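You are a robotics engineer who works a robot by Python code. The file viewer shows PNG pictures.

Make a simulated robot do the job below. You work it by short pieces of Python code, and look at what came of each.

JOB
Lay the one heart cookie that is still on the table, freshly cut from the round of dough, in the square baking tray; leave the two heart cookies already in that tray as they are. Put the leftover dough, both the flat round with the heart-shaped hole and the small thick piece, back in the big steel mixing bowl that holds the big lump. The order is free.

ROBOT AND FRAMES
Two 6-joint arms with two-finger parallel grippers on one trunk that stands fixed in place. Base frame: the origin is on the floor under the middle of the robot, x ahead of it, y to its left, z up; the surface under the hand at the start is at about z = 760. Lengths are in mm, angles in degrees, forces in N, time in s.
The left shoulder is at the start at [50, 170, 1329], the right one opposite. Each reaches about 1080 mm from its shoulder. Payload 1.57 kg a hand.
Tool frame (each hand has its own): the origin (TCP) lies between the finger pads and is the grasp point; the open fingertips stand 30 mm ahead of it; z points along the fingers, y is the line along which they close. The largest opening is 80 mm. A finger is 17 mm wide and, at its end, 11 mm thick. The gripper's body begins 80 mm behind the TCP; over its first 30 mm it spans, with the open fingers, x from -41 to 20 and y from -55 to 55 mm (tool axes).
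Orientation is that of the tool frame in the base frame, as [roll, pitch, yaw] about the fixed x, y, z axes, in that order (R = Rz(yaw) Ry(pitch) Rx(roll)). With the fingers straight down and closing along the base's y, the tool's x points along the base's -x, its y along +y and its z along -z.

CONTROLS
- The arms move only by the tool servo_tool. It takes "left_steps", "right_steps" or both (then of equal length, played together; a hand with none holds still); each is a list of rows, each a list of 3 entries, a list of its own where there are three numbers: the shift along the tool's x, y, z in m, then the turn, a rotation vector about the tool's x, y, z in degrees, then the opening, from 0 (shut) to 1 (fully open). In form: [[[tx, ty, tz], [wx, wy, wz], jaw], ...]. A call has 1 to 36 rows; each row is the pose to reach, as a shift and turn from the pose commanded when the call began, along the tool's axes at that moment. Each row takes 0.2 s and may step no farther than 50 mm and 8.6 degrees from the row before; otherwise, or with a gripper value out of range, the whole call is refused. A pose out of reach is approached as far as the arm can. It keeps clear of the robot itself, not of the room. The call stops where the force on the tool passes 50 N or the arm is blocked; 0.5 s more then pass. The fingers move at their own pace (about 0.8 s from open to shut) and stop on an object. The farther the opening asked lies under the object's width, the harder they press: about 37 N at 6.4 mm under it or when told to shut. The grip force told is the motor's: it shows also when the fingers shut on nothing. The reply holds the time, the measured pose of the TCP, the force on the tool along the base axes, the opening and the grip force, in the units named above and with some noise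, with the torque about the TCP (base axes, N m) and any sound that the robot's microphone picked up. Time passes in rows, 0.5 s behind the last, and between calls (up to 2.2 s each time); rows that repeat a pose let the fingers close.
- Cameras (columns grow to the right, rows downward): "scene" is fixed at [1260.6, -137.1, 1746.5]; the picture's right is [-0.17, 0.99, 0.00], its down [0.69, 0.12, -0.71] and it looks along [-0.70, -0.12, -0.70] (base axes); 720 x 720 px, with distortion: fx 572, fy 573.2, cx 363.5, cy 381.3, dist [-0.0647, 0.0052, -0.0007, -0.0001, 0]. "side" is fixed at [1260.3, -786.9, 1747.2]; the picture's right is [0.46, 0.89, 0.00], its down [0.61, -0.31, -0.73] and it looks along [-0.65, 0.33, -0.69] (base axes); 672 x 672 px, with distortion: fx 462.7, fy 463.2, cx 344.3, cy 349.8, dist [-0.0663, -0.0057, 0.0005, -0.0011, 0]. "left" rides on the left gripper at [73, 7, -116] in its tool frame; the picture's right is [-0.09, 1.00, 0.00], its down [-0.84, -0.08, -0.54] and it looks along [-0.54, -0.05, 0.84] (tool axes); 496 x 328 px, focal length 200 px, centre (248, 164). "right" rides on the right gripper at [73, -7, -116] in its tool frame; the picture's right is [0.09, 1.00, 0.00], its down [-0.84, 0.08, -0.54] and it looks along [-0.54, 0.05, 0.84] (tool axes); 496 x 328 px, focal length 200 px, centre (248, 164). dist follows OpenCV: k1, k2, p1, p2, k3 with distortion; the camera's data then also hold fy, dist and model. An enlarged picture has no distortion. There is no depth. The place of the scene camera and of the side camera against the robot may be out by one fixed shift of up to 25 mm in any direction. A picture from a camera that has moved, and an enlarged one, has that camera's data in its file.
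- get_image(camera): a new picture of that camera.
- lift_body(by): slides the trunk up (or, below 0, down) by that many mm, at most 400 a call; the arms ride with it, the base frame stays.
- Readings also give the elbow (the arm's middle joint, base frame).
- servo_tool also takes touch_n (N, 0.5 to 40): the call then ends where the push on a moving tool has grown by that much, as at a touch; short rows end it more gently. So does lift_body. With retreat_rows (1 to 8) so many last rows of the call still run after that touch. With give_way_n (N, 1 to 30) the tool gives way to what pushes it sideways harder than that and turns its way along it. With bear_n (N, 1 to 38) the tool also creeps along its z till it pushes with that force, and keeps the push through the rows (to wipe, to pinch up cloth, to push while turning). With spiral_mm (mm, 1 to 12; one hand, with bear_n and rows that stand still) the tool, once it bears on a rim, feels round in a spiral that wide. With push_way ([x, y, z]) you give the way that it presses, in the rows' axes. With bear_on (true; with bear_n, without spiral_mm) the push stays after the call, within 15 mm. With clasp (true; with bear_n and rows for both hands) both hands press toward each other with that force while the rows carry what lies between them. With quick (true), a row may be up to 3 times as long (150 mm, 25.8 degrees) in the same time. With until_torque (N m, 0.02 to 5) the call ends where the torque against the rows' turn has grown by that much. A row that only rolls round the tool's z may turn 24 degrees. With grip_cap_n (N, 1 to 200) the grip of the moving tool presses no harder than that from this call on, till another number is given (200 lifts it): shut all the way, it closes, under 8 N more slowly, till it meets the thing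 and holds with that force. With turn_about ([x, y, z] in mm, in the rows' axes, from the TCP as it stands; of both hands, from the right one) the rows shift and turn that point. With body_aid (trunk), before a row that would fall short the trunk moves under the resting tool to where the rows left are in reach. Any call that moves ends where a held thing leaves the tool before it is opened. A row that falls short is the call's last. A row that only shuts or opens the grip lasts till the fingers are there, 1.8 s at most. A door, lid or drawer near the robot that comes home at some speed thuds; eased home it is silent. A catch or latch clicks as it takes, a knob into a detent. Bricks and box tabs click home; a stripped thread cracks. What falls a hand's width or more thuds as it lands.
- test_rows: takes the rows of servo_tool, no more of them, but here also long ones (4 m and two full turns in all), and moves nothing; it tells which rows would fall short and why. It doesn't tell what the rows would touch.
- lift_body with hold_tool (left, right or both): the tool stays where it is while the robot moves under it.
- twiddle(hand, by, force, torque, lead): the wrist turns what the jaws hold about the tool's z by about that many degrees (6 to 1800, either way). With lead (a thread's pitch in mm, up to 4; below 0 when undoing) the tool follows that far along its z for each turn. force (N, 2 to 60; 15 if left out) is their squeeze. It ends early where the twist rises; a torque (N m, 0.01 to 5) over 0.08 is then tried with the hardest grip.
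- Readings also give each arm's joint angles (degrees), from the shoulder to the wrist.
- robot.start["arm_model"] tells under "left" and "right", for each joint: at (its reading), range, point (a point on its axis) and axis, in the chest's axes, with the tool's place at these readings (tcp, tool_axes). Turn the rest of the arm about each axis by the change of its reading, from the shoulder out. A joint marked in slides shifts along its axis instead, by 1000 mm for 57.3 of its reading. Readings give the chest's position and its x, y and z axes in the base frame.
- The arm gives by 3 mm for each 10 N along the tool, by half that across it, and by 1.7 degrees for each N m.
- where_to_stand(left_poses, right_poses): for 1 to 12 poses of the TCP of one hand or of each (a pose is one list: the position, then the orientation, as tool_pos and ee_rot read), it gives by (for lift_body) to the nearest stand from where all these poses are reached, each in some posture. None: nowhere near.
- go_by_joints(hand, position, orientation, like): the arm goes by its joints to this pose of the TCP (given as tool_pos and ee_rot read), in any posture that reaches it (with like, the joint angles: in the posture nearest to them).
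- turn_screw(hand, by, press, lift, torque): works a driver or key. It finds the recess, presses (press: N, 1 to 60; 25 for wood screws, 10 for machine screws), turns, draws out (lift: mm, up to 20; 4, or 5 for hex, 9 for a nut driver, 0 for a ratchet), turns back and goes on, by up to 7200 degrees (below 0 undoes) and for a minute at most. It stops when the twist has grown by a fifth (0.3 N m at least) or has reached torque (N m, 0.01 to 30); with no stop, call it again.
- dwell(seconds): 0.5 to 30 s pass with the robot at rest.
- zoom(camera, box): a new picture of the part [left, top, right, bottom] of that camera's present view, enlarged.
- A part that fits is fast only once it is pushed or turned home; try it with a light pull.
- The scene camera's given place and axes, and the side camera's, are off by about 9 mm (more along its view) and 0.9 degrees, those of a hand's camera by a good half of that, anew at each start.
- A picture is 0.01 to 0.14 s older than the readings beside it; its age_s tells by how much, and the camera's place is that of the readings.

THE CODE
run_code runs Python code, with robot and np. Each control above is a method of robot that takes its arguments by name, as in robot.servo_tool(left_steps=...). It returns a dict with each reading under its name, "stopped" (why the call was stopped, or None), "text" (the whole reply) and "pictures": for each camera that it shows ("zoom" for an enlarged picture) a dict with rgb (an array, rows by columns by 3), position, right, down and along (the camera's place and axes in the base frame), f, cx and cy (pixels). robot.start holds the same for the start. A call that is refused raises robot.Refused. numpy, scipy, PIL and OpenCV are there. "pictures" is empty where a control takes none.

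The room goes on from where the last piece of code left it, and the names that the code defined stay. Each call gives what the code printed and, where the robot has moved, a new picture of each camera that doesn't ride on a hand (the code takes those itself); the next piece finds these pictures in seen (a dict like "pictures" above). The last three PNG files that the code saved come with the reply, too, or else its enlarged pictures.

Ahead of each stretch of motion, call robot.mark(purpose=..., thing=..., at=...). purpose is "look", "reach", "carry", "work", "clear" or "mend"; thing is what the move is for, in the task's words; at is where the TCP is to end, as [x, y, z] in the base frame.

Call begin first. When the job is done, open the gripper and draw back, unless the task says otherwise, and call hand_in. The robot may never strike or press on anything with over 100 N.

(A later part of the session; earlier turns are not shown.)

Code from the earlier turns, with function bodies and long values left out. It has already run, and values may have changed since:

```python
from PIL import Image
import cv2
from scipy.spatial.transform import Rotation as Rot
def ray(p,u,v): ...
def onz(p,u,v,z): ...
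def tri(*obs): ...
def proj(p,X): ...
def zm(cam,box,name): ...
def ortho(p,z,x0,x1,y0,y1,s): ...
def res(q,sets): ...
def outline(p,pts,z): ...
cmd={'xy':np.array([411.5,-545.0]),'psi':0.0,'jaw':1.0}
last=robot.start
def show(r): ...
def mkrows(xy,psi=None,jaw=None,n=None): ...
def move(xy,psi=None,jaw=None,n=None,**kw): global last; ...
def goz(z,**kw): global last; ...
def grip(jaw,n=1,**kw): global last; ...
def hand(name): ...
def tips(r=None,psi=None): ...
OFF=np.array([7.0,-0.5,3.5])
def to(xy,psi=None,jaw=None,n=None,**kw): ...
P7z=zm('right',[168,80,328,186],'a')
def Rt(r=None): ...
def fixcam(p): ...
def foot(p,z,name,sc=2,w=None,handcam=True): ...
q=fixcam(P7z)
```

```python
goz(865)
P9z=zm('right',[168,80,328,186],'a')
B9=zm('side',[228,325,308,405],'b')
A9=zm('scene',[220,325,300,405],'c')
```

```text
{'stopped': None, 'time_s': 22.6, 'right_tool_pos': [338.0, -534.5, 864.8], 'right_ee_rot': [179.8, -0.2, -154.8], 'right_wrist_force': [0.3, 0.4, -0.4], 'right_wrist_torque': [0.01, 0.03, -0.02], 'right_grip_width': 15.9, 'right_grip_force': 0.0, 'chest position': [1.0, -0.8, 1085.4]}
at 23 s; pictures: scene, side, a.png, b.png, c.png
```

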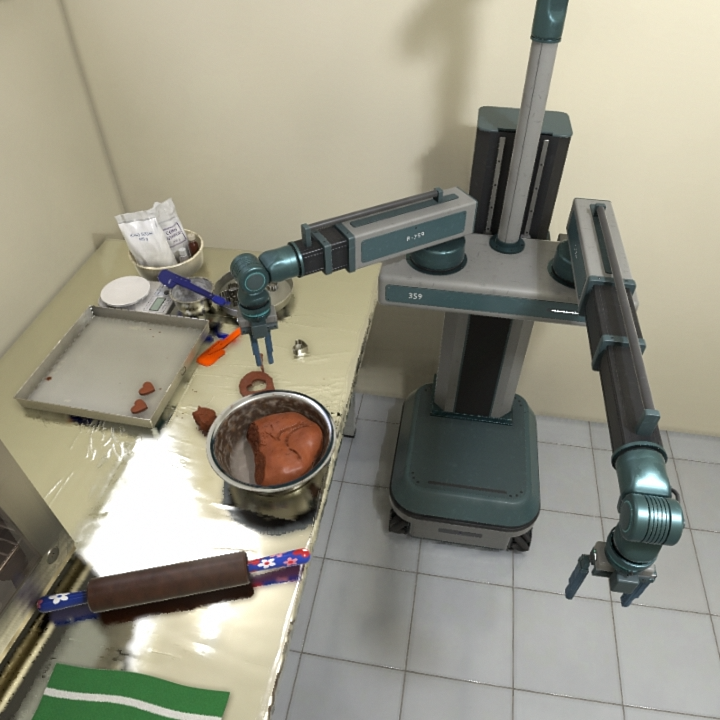

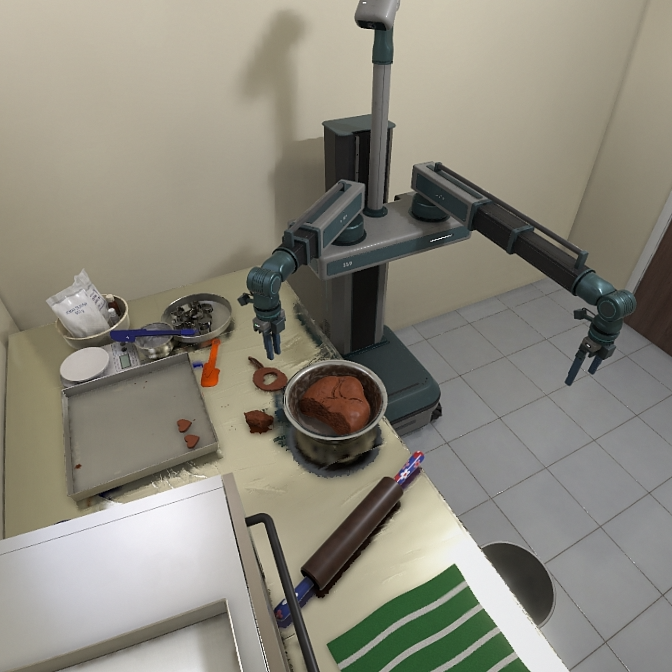

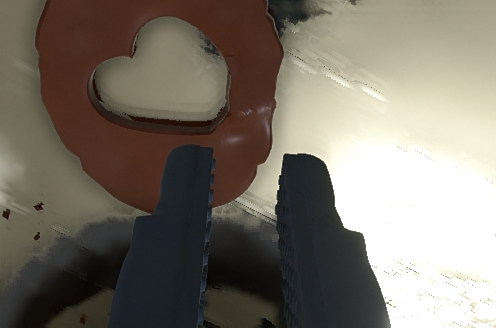

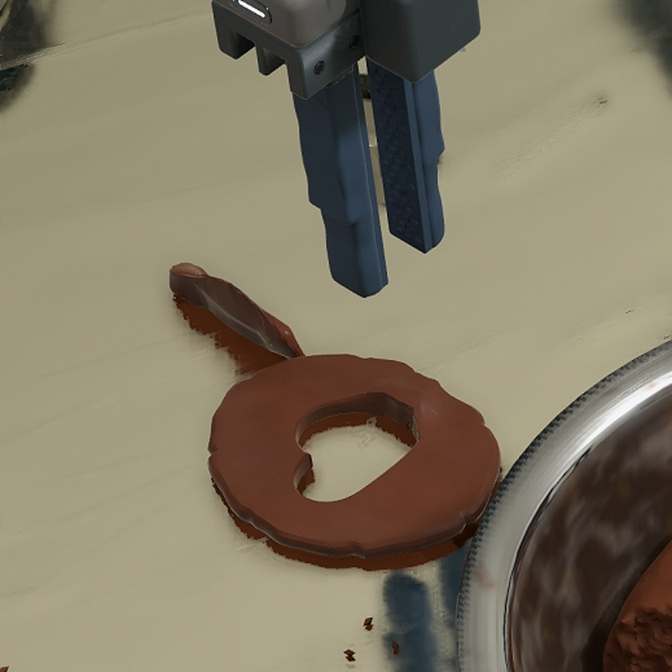

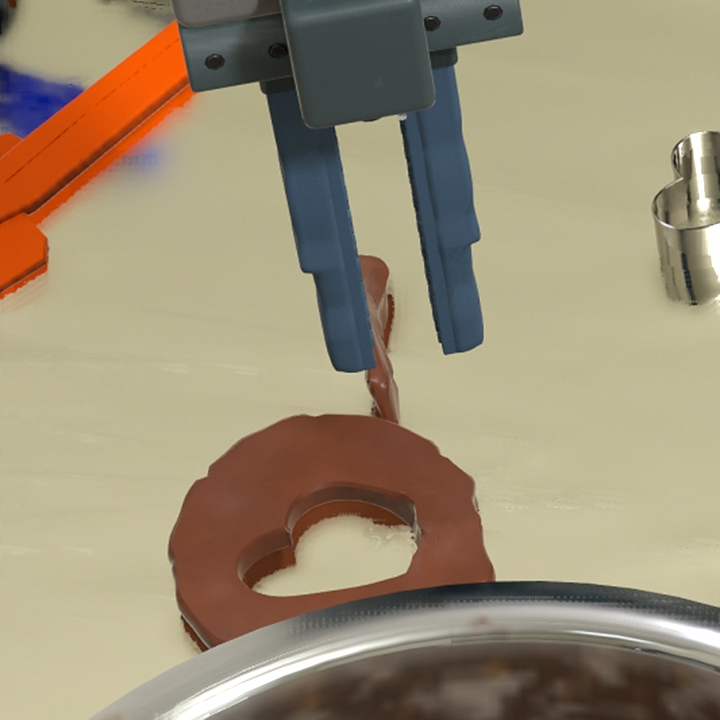

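```python
def fx(p): return dict(p,position=np.array(p['position'])+OFF)
P10=zm('right',[140,30,330,156],'c')
Image.fromarray(np.hstack([ortho(fixcam(P10),766.5,225,420,-630,-490,4),ortho(fx(B9),766.5,225,420,-630,-490,4)])).save('a.png')
```

```text
at 23 s; pictures: c.png, a.png
```

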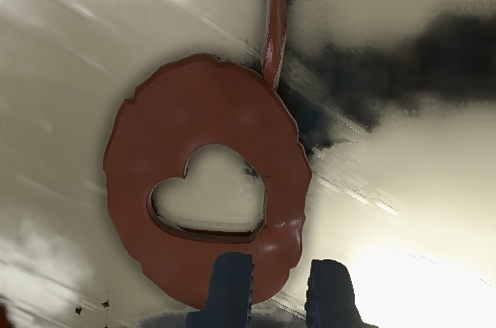

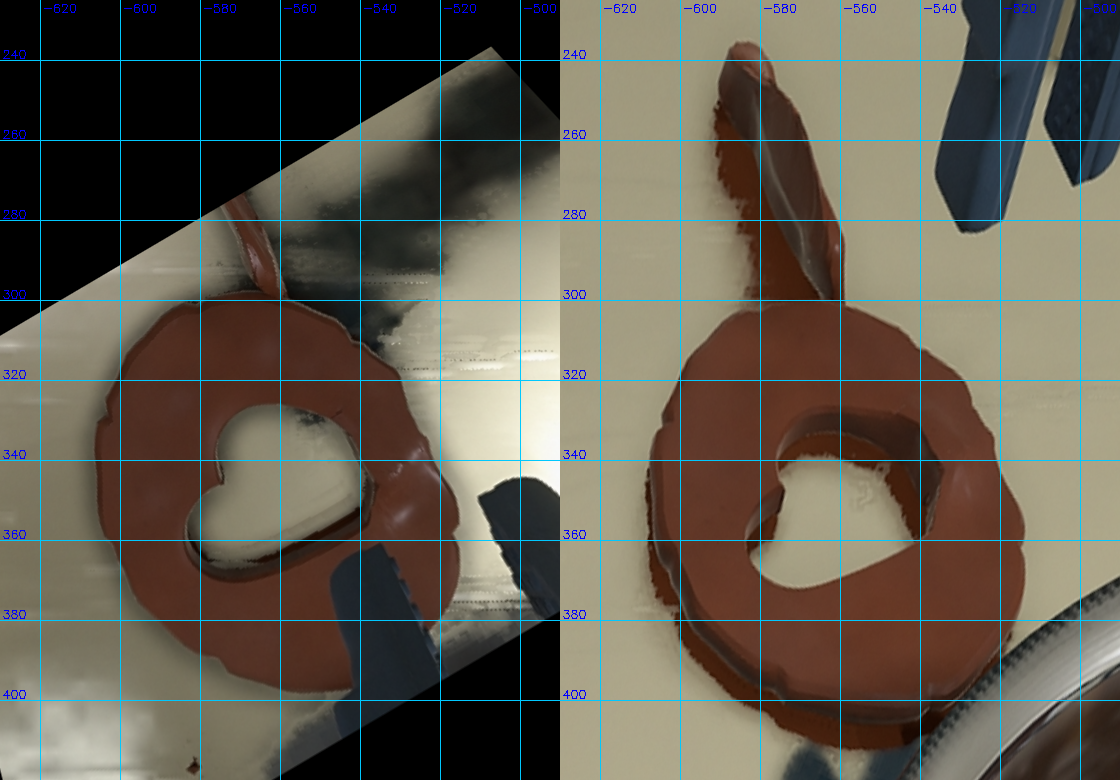

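```python
cmd['z']=865.0
def goz(z,**kw):
    global last
    last=robot.lift_body(by=float(z-cmd['z']),**kw)
    cmd['z']=z if last['stopped'] is None else last['right_tool_pos'][2]
    show(last);return last
robot.mark(purpose='mend',thing='flat round of dough, slipped: grip anew',at=[384,-545,790.6])
move(cmd['xy']+np.array([384-338,-545+534.5]),25,1.0,n=4)
goz(803)
P11=zm('right',[168,80,328,186],'a');foot(P11,766.5,'a')
```

```text
{'stopped': None, 'time_s': 23.6, 'right_tool_pos': [383.9, -543.6, 865.2], 'right_ee_rot': [179.7, -0.2, -154.9], 'right_wrist_force': [0.4, 0.2, 0.2], 'right_wrist_torque': [-0.02, -0.02, -0.02], 'right_grip_width': 79.8, 'right_grip_force': 0.2, 'chest position': [1.1, -0.8, 1085.4]}
{'stopped': None, 'time_s': 24.9, 'right_tool_pos': [384.7, -545.5, 803.0], 'right_ee_rot': [179.7, -0.1, -154.8], 'right_wrist_force': [0.1, 0.1, -0.2], 'right_wrist_torque': [0.01, 0.03, -0.01], 'right_grip_width': 79.8, 'right_grip_force': 0.1, 'chest position': [1.5, -1.1, 1023.8]}
at 25 s; pictures: scene, side, a.png
```

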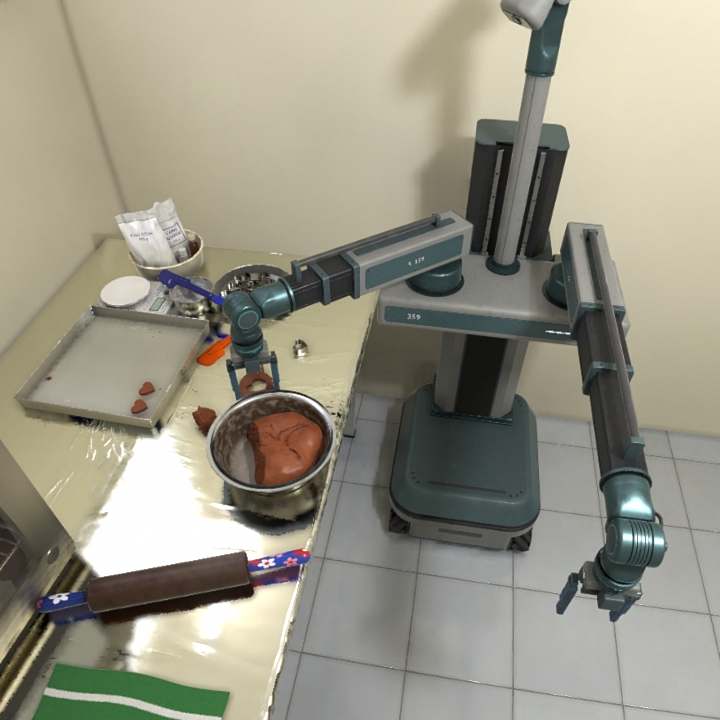

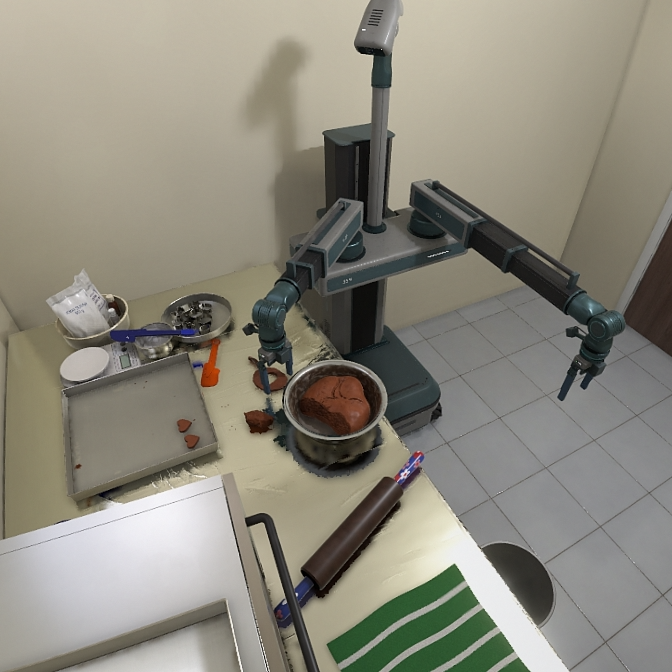

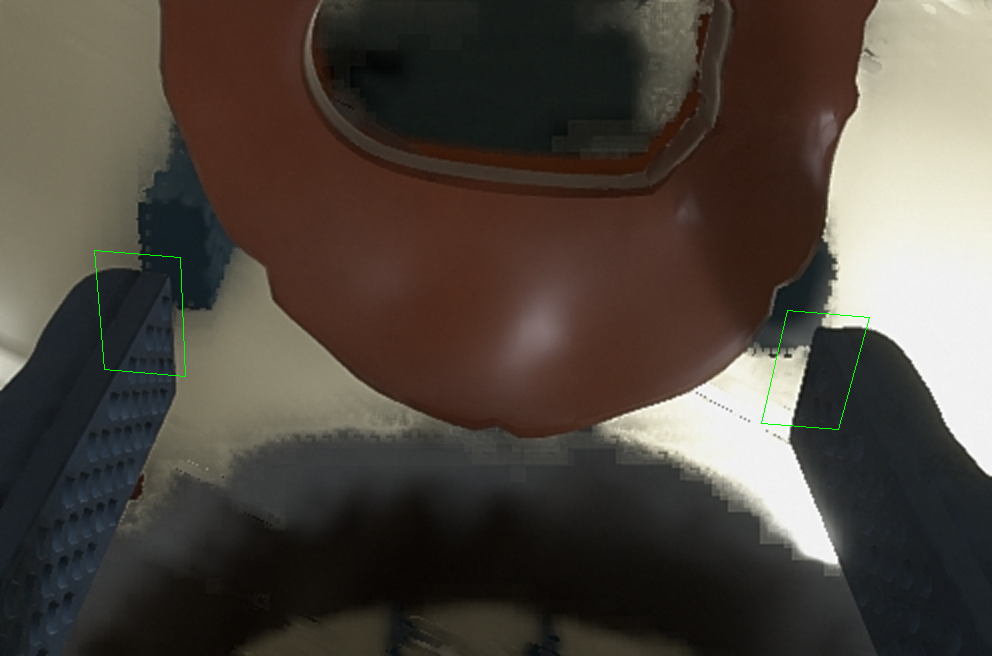

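```python
def tshift(dx,dy):
    a=np.radians(cmd['psi']);return cmd['xy']+dx*np.array([-np.cos(a),-np.sin(a)])+dy*np.array([-np.sin(a),np.cos(a)])
move(tshift(6.5,4.3),n=2)
goz(790.7,touch_n=3)
P11=zm('right',[168,80,328,186],'c')
grip(11/80,n=1)
print(last.get('right_mean force'))
P12=zm('right',[168,80,328,186],'a')
B12=zm('side',[238,345,298,405],'b')
```

```text
{'stopped': None, 'time_s': 25.7, 'right_tool_pos': [376.0, -542.7, 802.7], 'right_ee_rot': [179.7, -0.1, -154.8], 'right_wrist_force': [-0.1, -0.6, 0.0], 'right_wrist_torque': [-0.02, 0.01, 0.0], 'right_grip_width': 79.8, 'right_grip_force': 0.1, 'chest position': [1.6, -1.1, 1023.8]}
{'stopped': None, 'time_s': 27.0, 'right_tool_pos': [376.1, -544.4, 789.8], 'right_ee_rot': [179.9, -0.1, -154.8], 'right_wrist_force': [0.2, 0.1, 1.6], 'right_wrist_torque': [-0.08, -0.03, 0.01], 'right_grip_width': 79.9, 'right_grip_force': 0.6, 'chest position': [0.4, -0.9, 1011.4]}
{'stopped': None, 'time_s': 32.4, 'right_tool_pos': [376.2, -544.4, 789.9], 'right_ee_rot': [180.0, -0.1, -155.2], 'right_wrist_force': [-0.3, 0.7, 2.0], 'right_wrist_torque': [0.01, 0.03, -0.06], 'right_grip_width': 11.1, 'right_grip_force': 2.9, 'chest position': [0.4, -0.8, 1011.5]}
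[0.29, -0.35, 1.64]
at 32 s; pictures: scene, side, c.png, a.png, b.png
```

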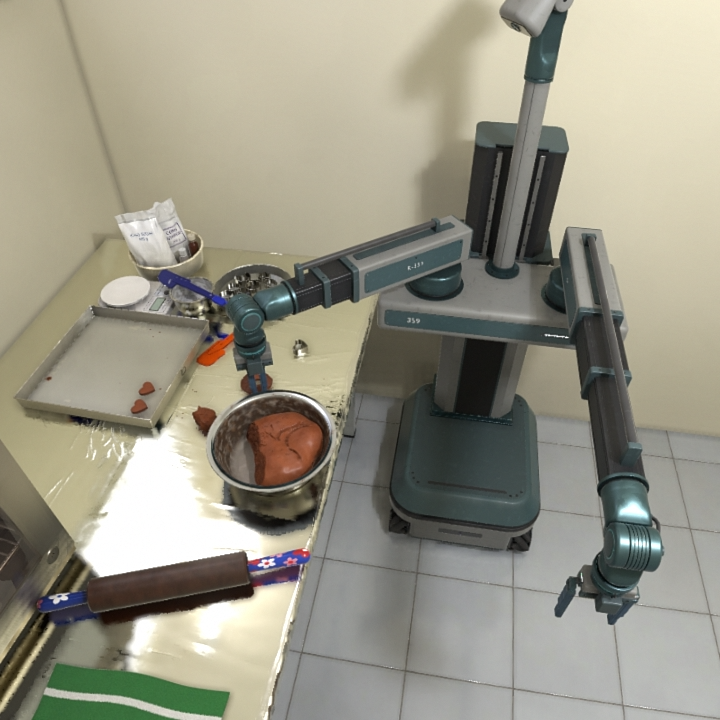

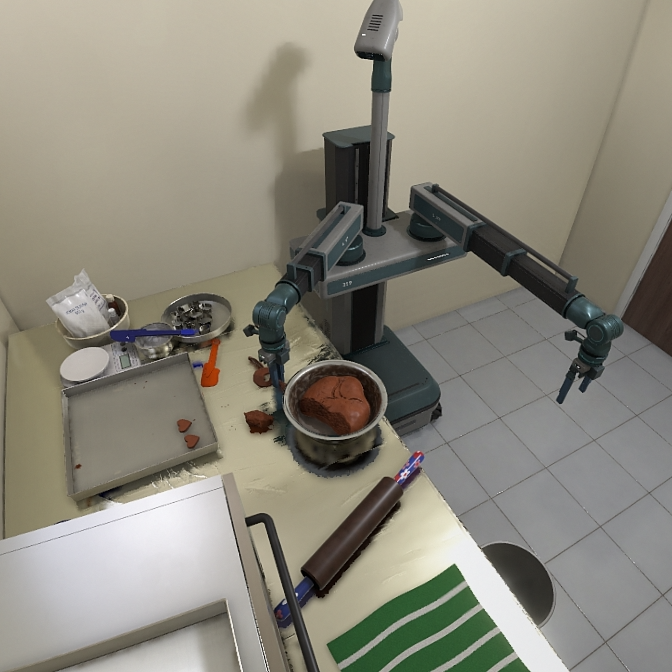

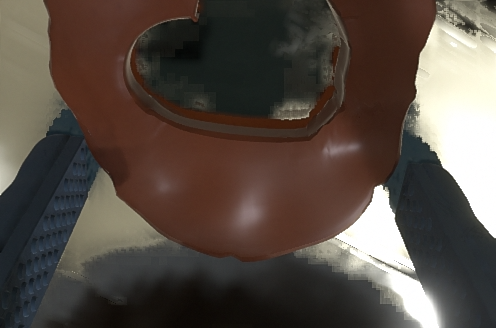

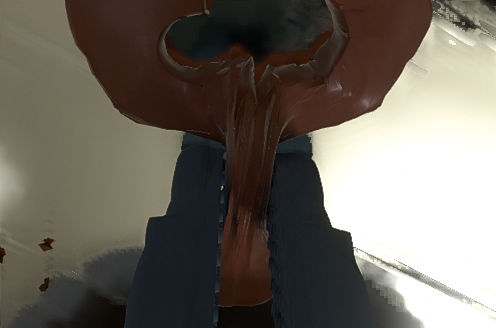

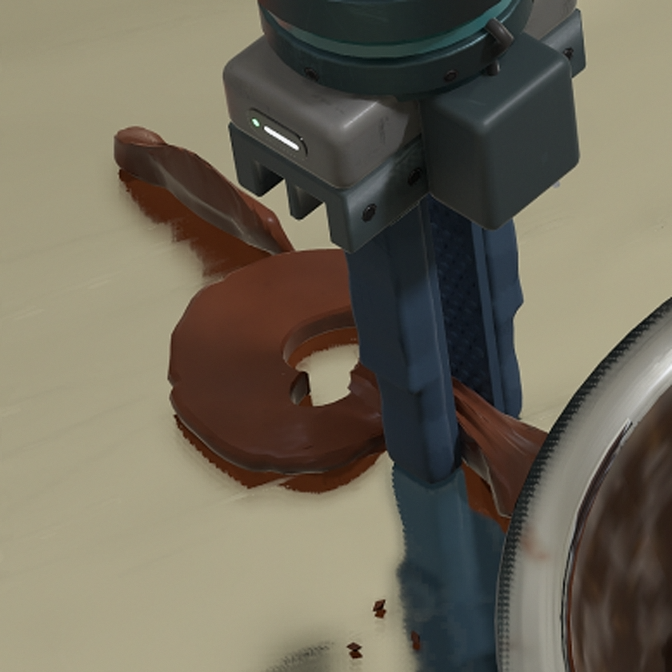

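```python
robot.mark(purpose='carry',thing='flat round of dough to the big steel mixing bowl',at=[570,-470,870])
goz(890)
P13=zm('right',[148,60,348,192],'a')
B13=zm('side',[228,325,318,415],'b')
A13=zm('scene',[210,325,300,415],'c')
```

```text
{'stopped': 'the held thing left the tool; the commanded pose is now the measured one', 'time_s': 33.1, 'right_tool_pos': [375.8, -544.8, 790.0], 'right_ee_rot': [180.0, -0.1, -155.2], 'right_wrist_force': [-0.7, 1.0, 2.7], 'right_wrist_torque': [0.01, 0.02, 0.02], 'right_grip_width': 10.7, 'right_grip_force': 2.2, 'chest position': [0.4, -0.8, 1011.5]}
at 33 s; pictures: scene, side, a.png, b.png, c.png
```

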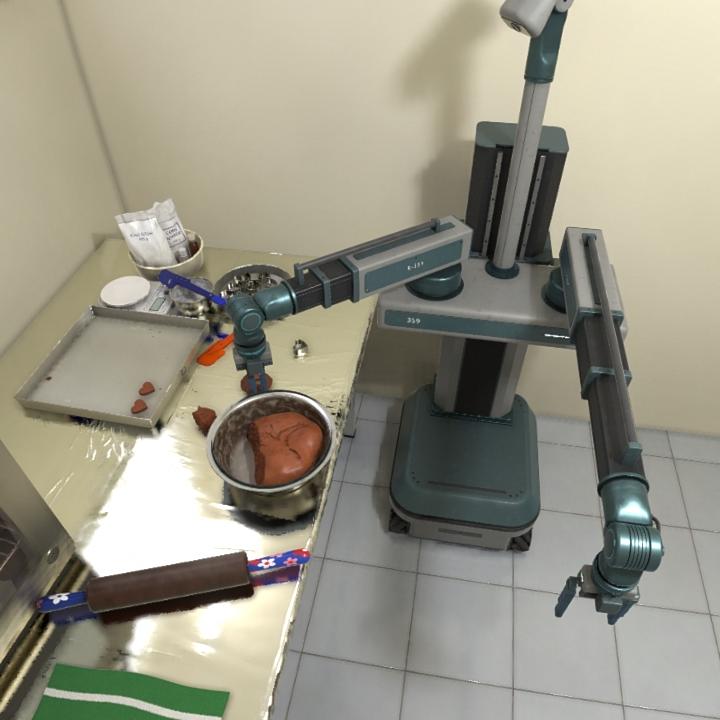

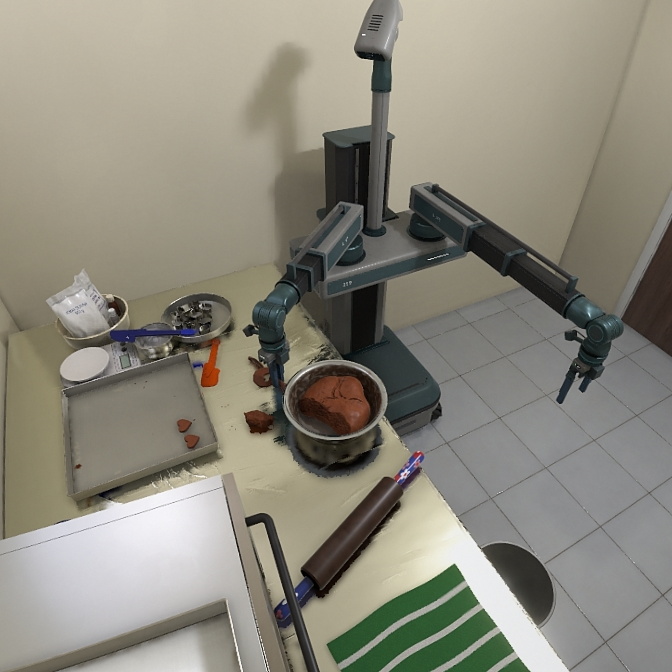

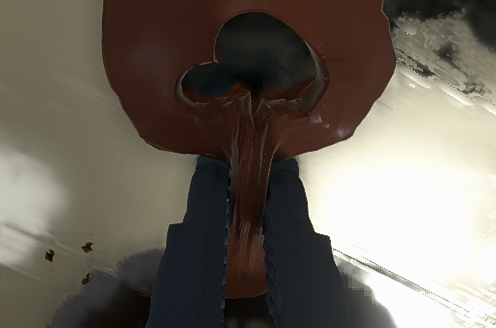

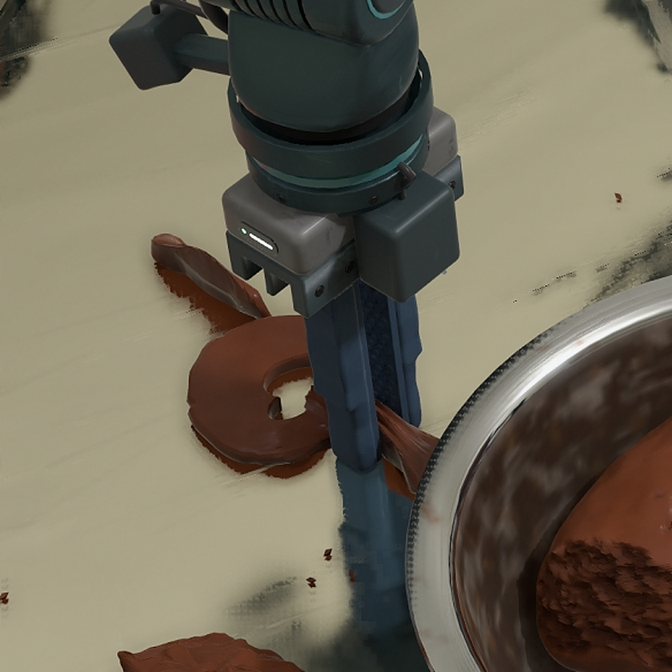

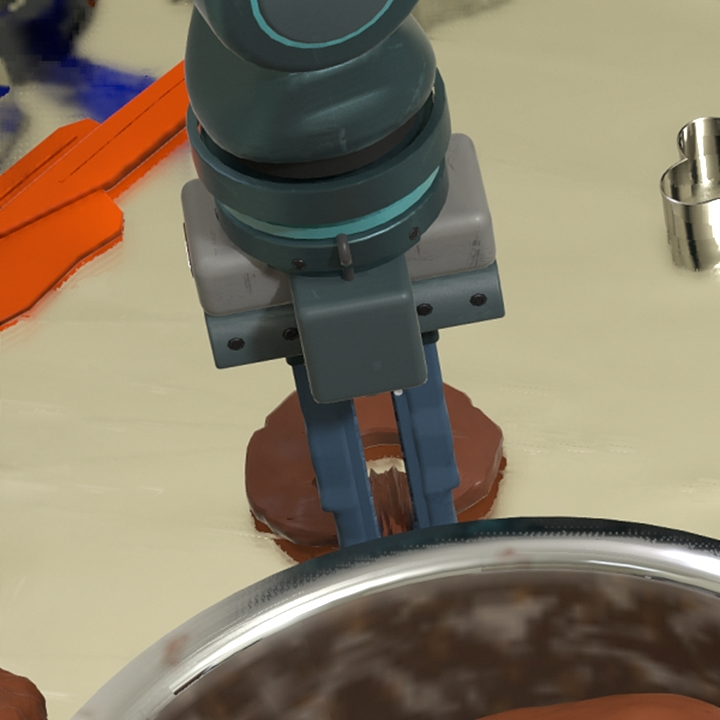

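```python
cmd['xy']=np.array(last['right_tool_pos'][:2]);cmd['psi']=24.8
goz(890)
P13=zm('right',[148,60,348,192],'a')
B13=zm('side',[228,325,318,415],'b')
A13=zm('scene',[210,325,300,415],'c')
```

```text
{'stopped': None, 'time_s': 34.8, 'right_tool_pos': [376.8, -543.4, 888.7], 'right_ee_rot': [180.0, 0.0, -155.2], 'right_wrist_force': [-0.2, 0.2, -0.4], 'right_wrist_torque': [0.0, -0.02, 0.0], 'right_grip_width': 10.5, 'right_grip_force': 0.6, 'chest position': [1.2, 0.2, 1109.7]}
at 35 s; pictures: scene, side, a.png, b.png, c.png
```

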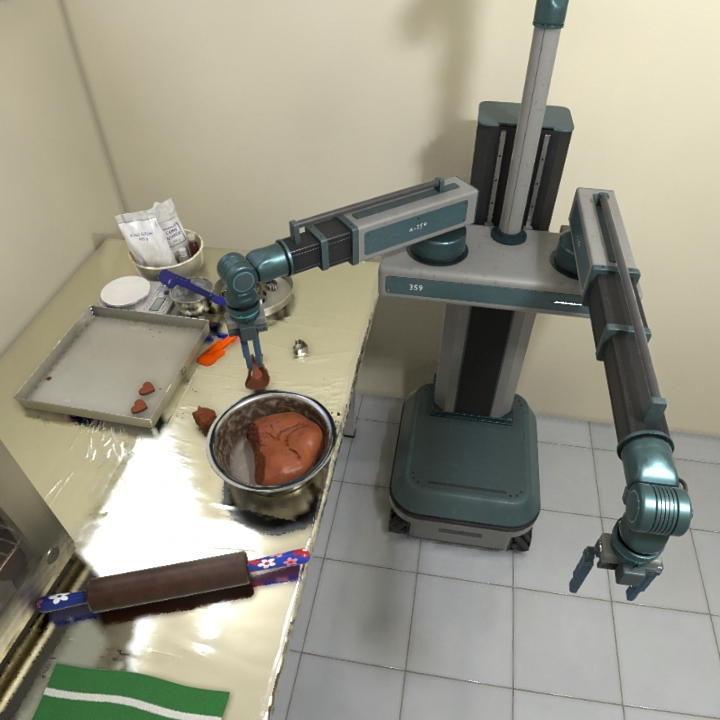

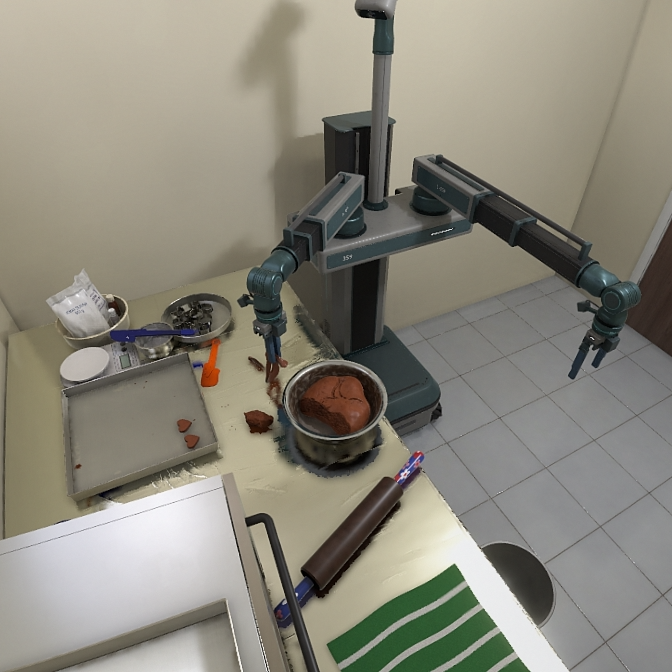

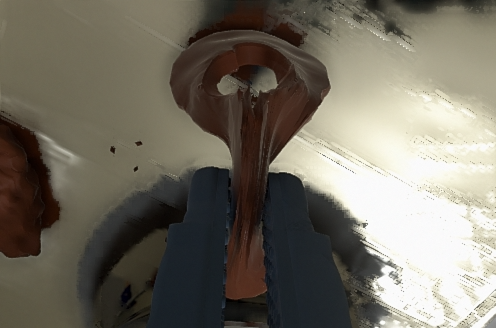

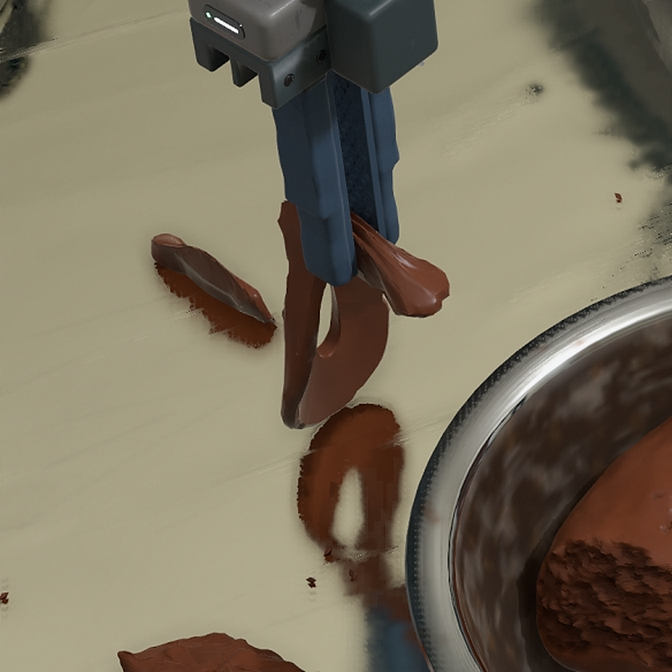

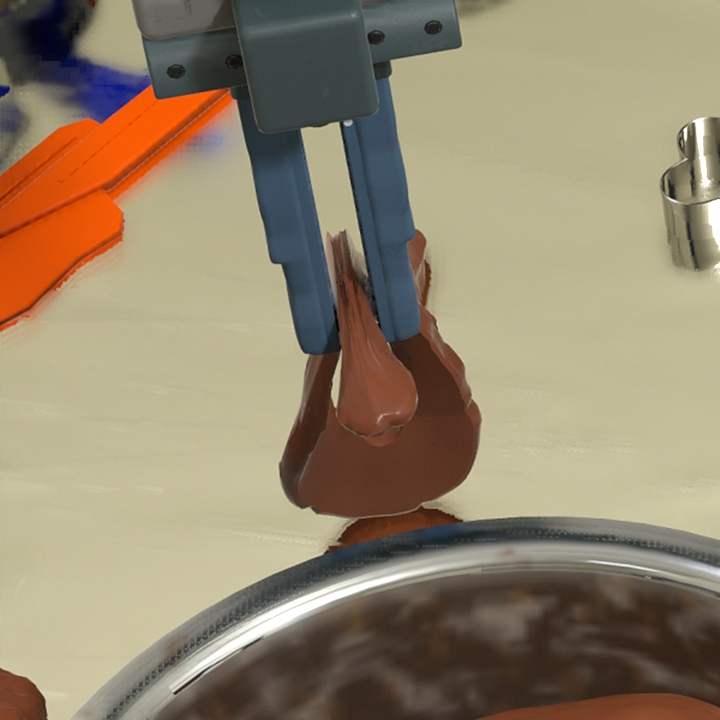

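```python
goz(990)
if last['stopped'] is None and last['right_grip_force']>0.25:
    move([535,-465],n=8)
    if last['stopped'] is None:
        goz(930)
P14=zm('right',[128,40,368,199],'a')
B14=zm('side',[275,335,395,455],'b')
A14=zm('scene',[200,370,340,510],'c')
```

```text
{'stopped': None, 'time_s': 37.1, 'right_tool_pos': [375.8, -543.3, 990.7], 'right_ee_rot': [180.0, 0.0, -155.2], 'right_wrist_force': [0.9, -0.1, -0.2], 'right_wrist_torque': [-0.01, -0.04, 0.04], 'right_grip_width': 10.4, 'right_grip_force': 0.8, 'chest position': [2.4, -1.6, 1211.1]}
{'stopped': None, 'time_s': 39.5, 'right_tool_pos': [535.8, -465.0, 991.3], 'right_ee_rot': [180.0, 0.0, -155.2], 'right_wrist_force': [-0.2, -0.7, -0.3], 'right_wrist_torque': [0.0, -0.01, -0.03], 'right_grip_width': 10.3, 'right_grip_force': 0.2, 'chest position': [2.5, -1.4, 1211.2]}
{'stopped': None, 'time_s': 40.8, 'right_tool_pos': [534.1, -463.4, 930.5], 'right_ee_rot': [180.0, 0.0, -155.2], 'right_wrist_force': [0.2, -0.5, 0.1], 'right_wrist_torque': [-0.02, 0.01, -0.02], 'right_grip_width': 10.3, 'right_grip_force': 0.7, 'chest position': [2.1, -1.9, 1152.0]}
at 41 s; pictures: scene, side, a.png, b.png, c.png
```

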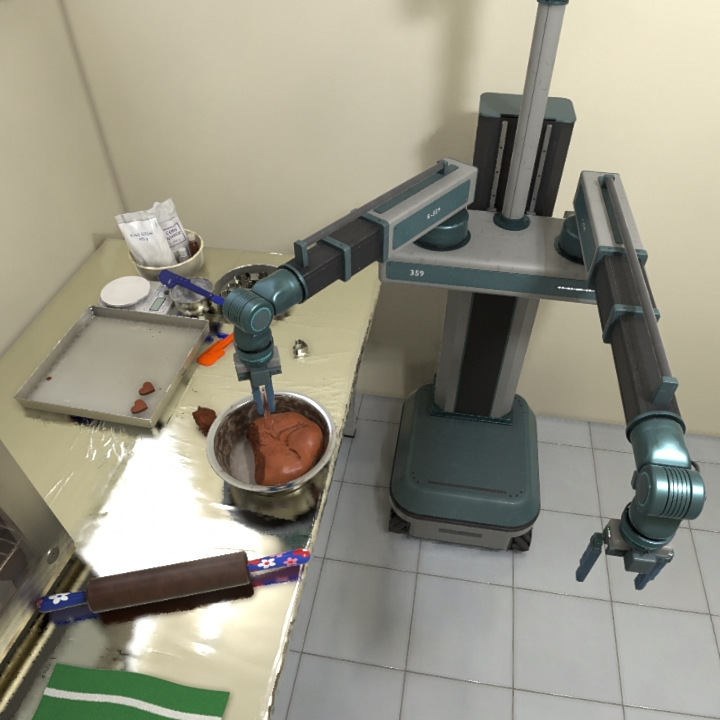

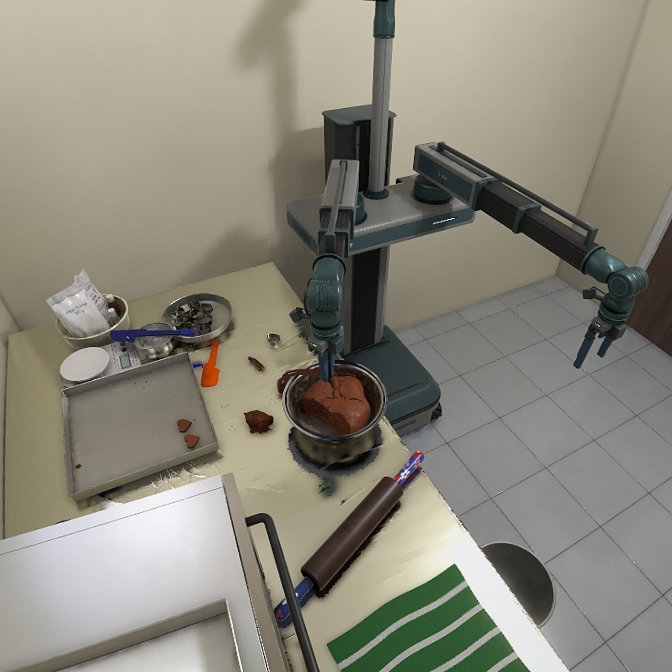

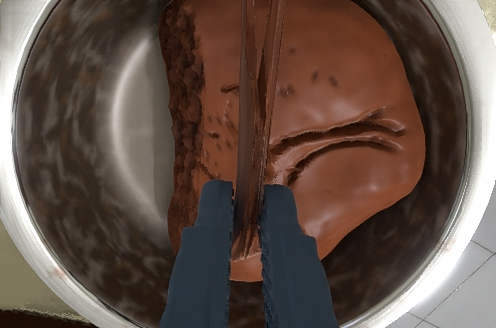

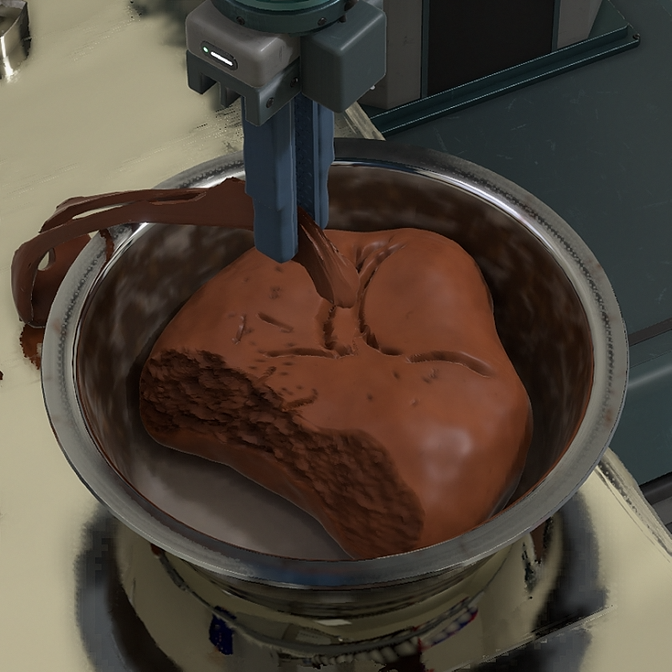

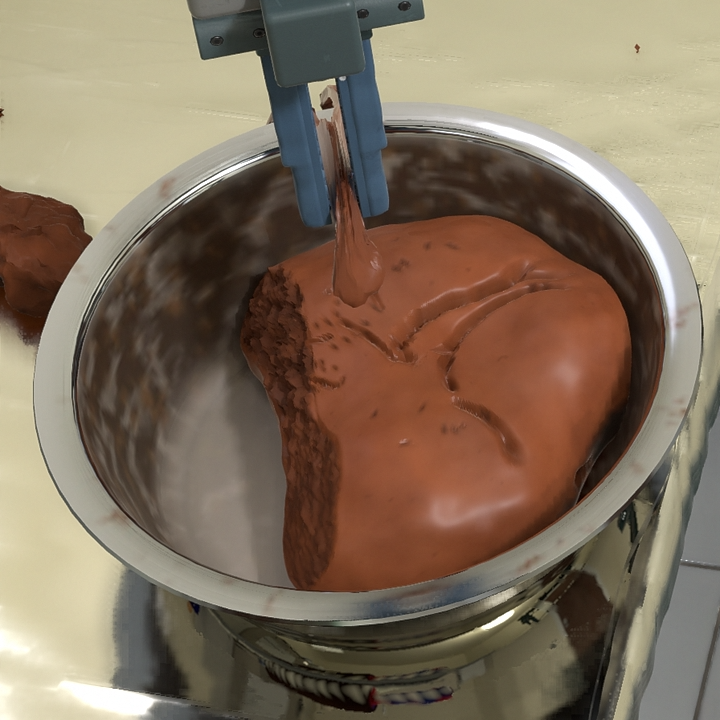

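```python
P15=hand('a')
B15=zm('side',[265,350,335,420],'b')
Lp=robot.get_image(camera='left')['pictures']['left']
Image.fromarray(Lp['rgb']).resize((992,656),Image.LANCZOS).save('c.png')
```

```text
at 41 s; pictures: a.png, b.png, c.png
```

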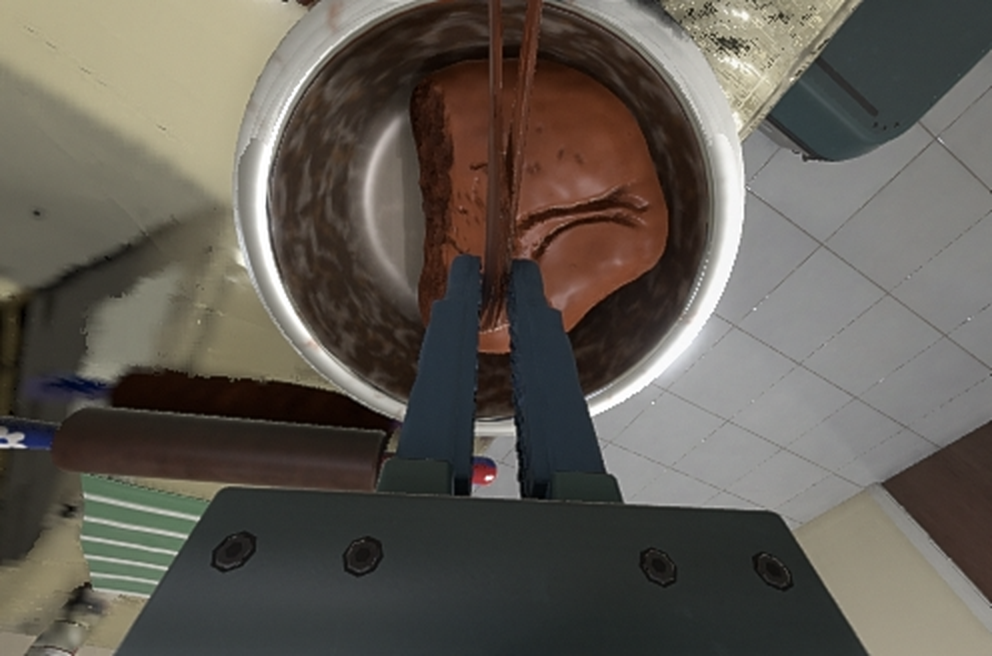

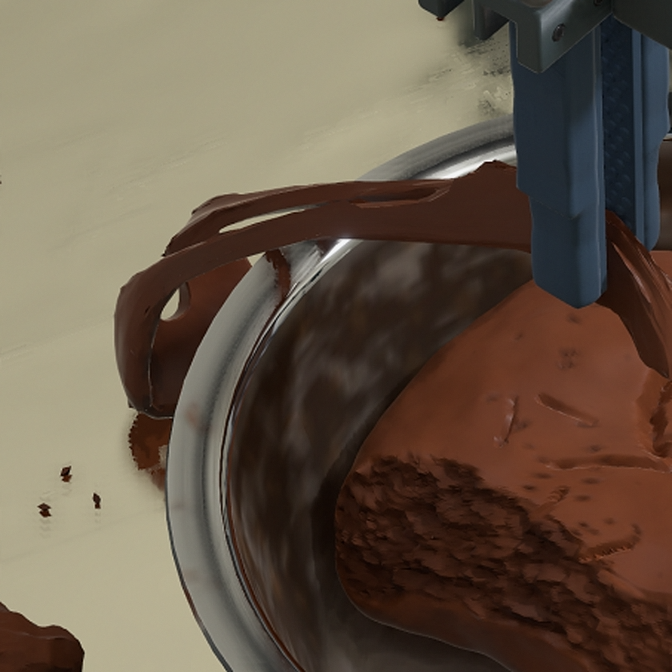

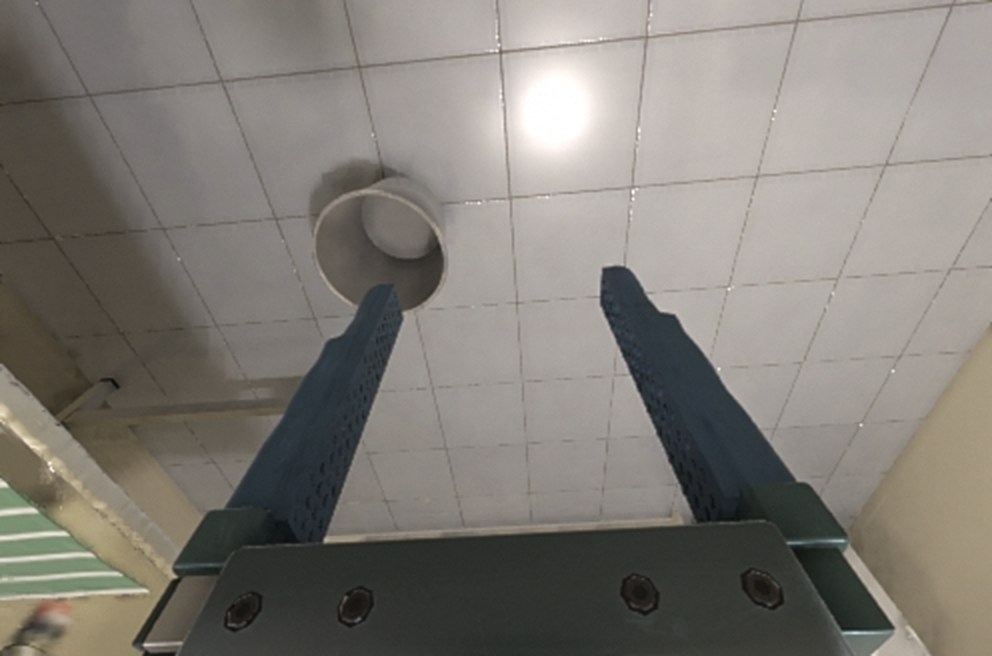

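```python
robot.mark(purpose='mend',thing='flat round of dough, stretched over the rim: lay the held end in the bowl',at=[535,-465,858])
goz(858)
grip(0.55,n=1,grip_cap_n=200)
P15=hand('a')
B15=zm('side',[265,350,355,440],'b')
```

```text
{'stopped': None, 'time_s': 42.2, 'right_tool_pos': [534.8, -464.2, 858.9], 'right_ee_rot': [-179.9, -0.1, -155.2], 'right_wrist_force': [0.5, 0.3, 1.0], 'right_wrist_torque': [0.01, 0.02, 0.01], 'right_grip_width': 10.5, 'right_grip_force': 1.8, 'chest position': [2.2, -0.5, 1079.4]}
{'stopped': None, 'time_s': 43.0, 'right_tool_pos': [535.3, -464.0, 858.8], 'right_ee_rot': [180.0, -0.1, -155.2], 'right_wrist_force': [0.3, -0.2, 0.3], 'right_wrist_torque': [-0.01, -0.02, -0.03], 'right_grip_width': 44.2, 'right_grip_force': 0.1, 'chest position': [2.3, -0.6, 1079.3]}
at 43 s; pictures: scene, side, a.png, b.png
```

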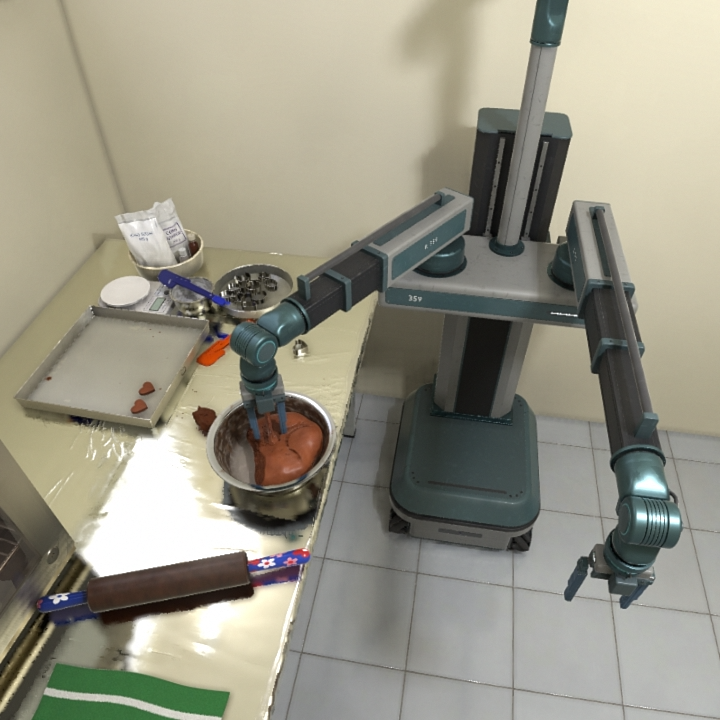

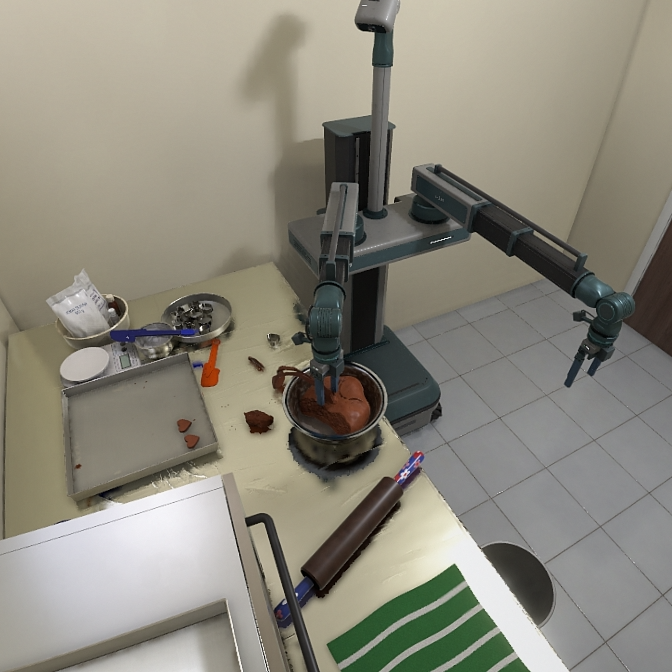

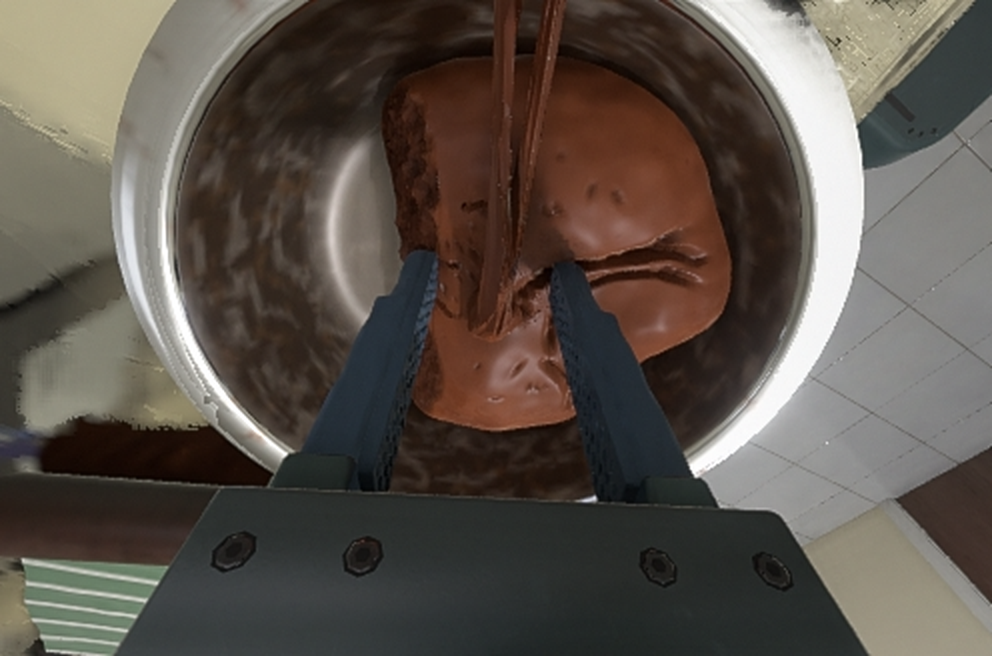

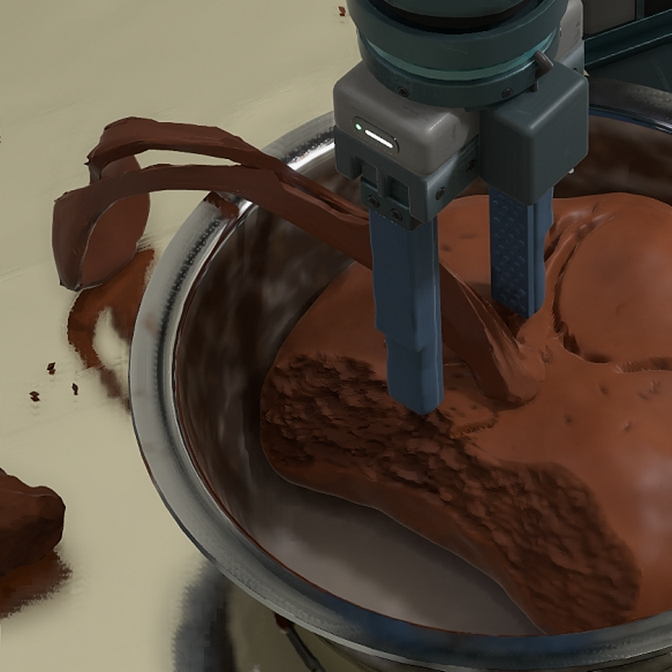

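```python
robot.mark(purpose='mend',thing='flat round of dough: reach for the part outside the bowl',at=[385,-540,920])
goz(925)
P16=hand('a')
B16=zm('side',[265,350,355,440],'b')
A16=zm('scene',[220,360,310,450],'c')
```

```text
{'stopped': None, 'time_s': 44.4, 'right_tool_pos': [533.7, -463.8, 926.3], 'right_ee_rot': [180.0, -0.1, -155.2], 'right_wrist_force': [-0.2, 0.5, 0.3], 'right_wrist_torque': [0.03, 0.01, 0.0], 'right_grip_width': 44.2, 'right_grip_force': 0.1, 'chest position': [1.8, -0.6, 1145.8]}
at 44 s; pictures: scene, side, a.png, b.png, c.png
```

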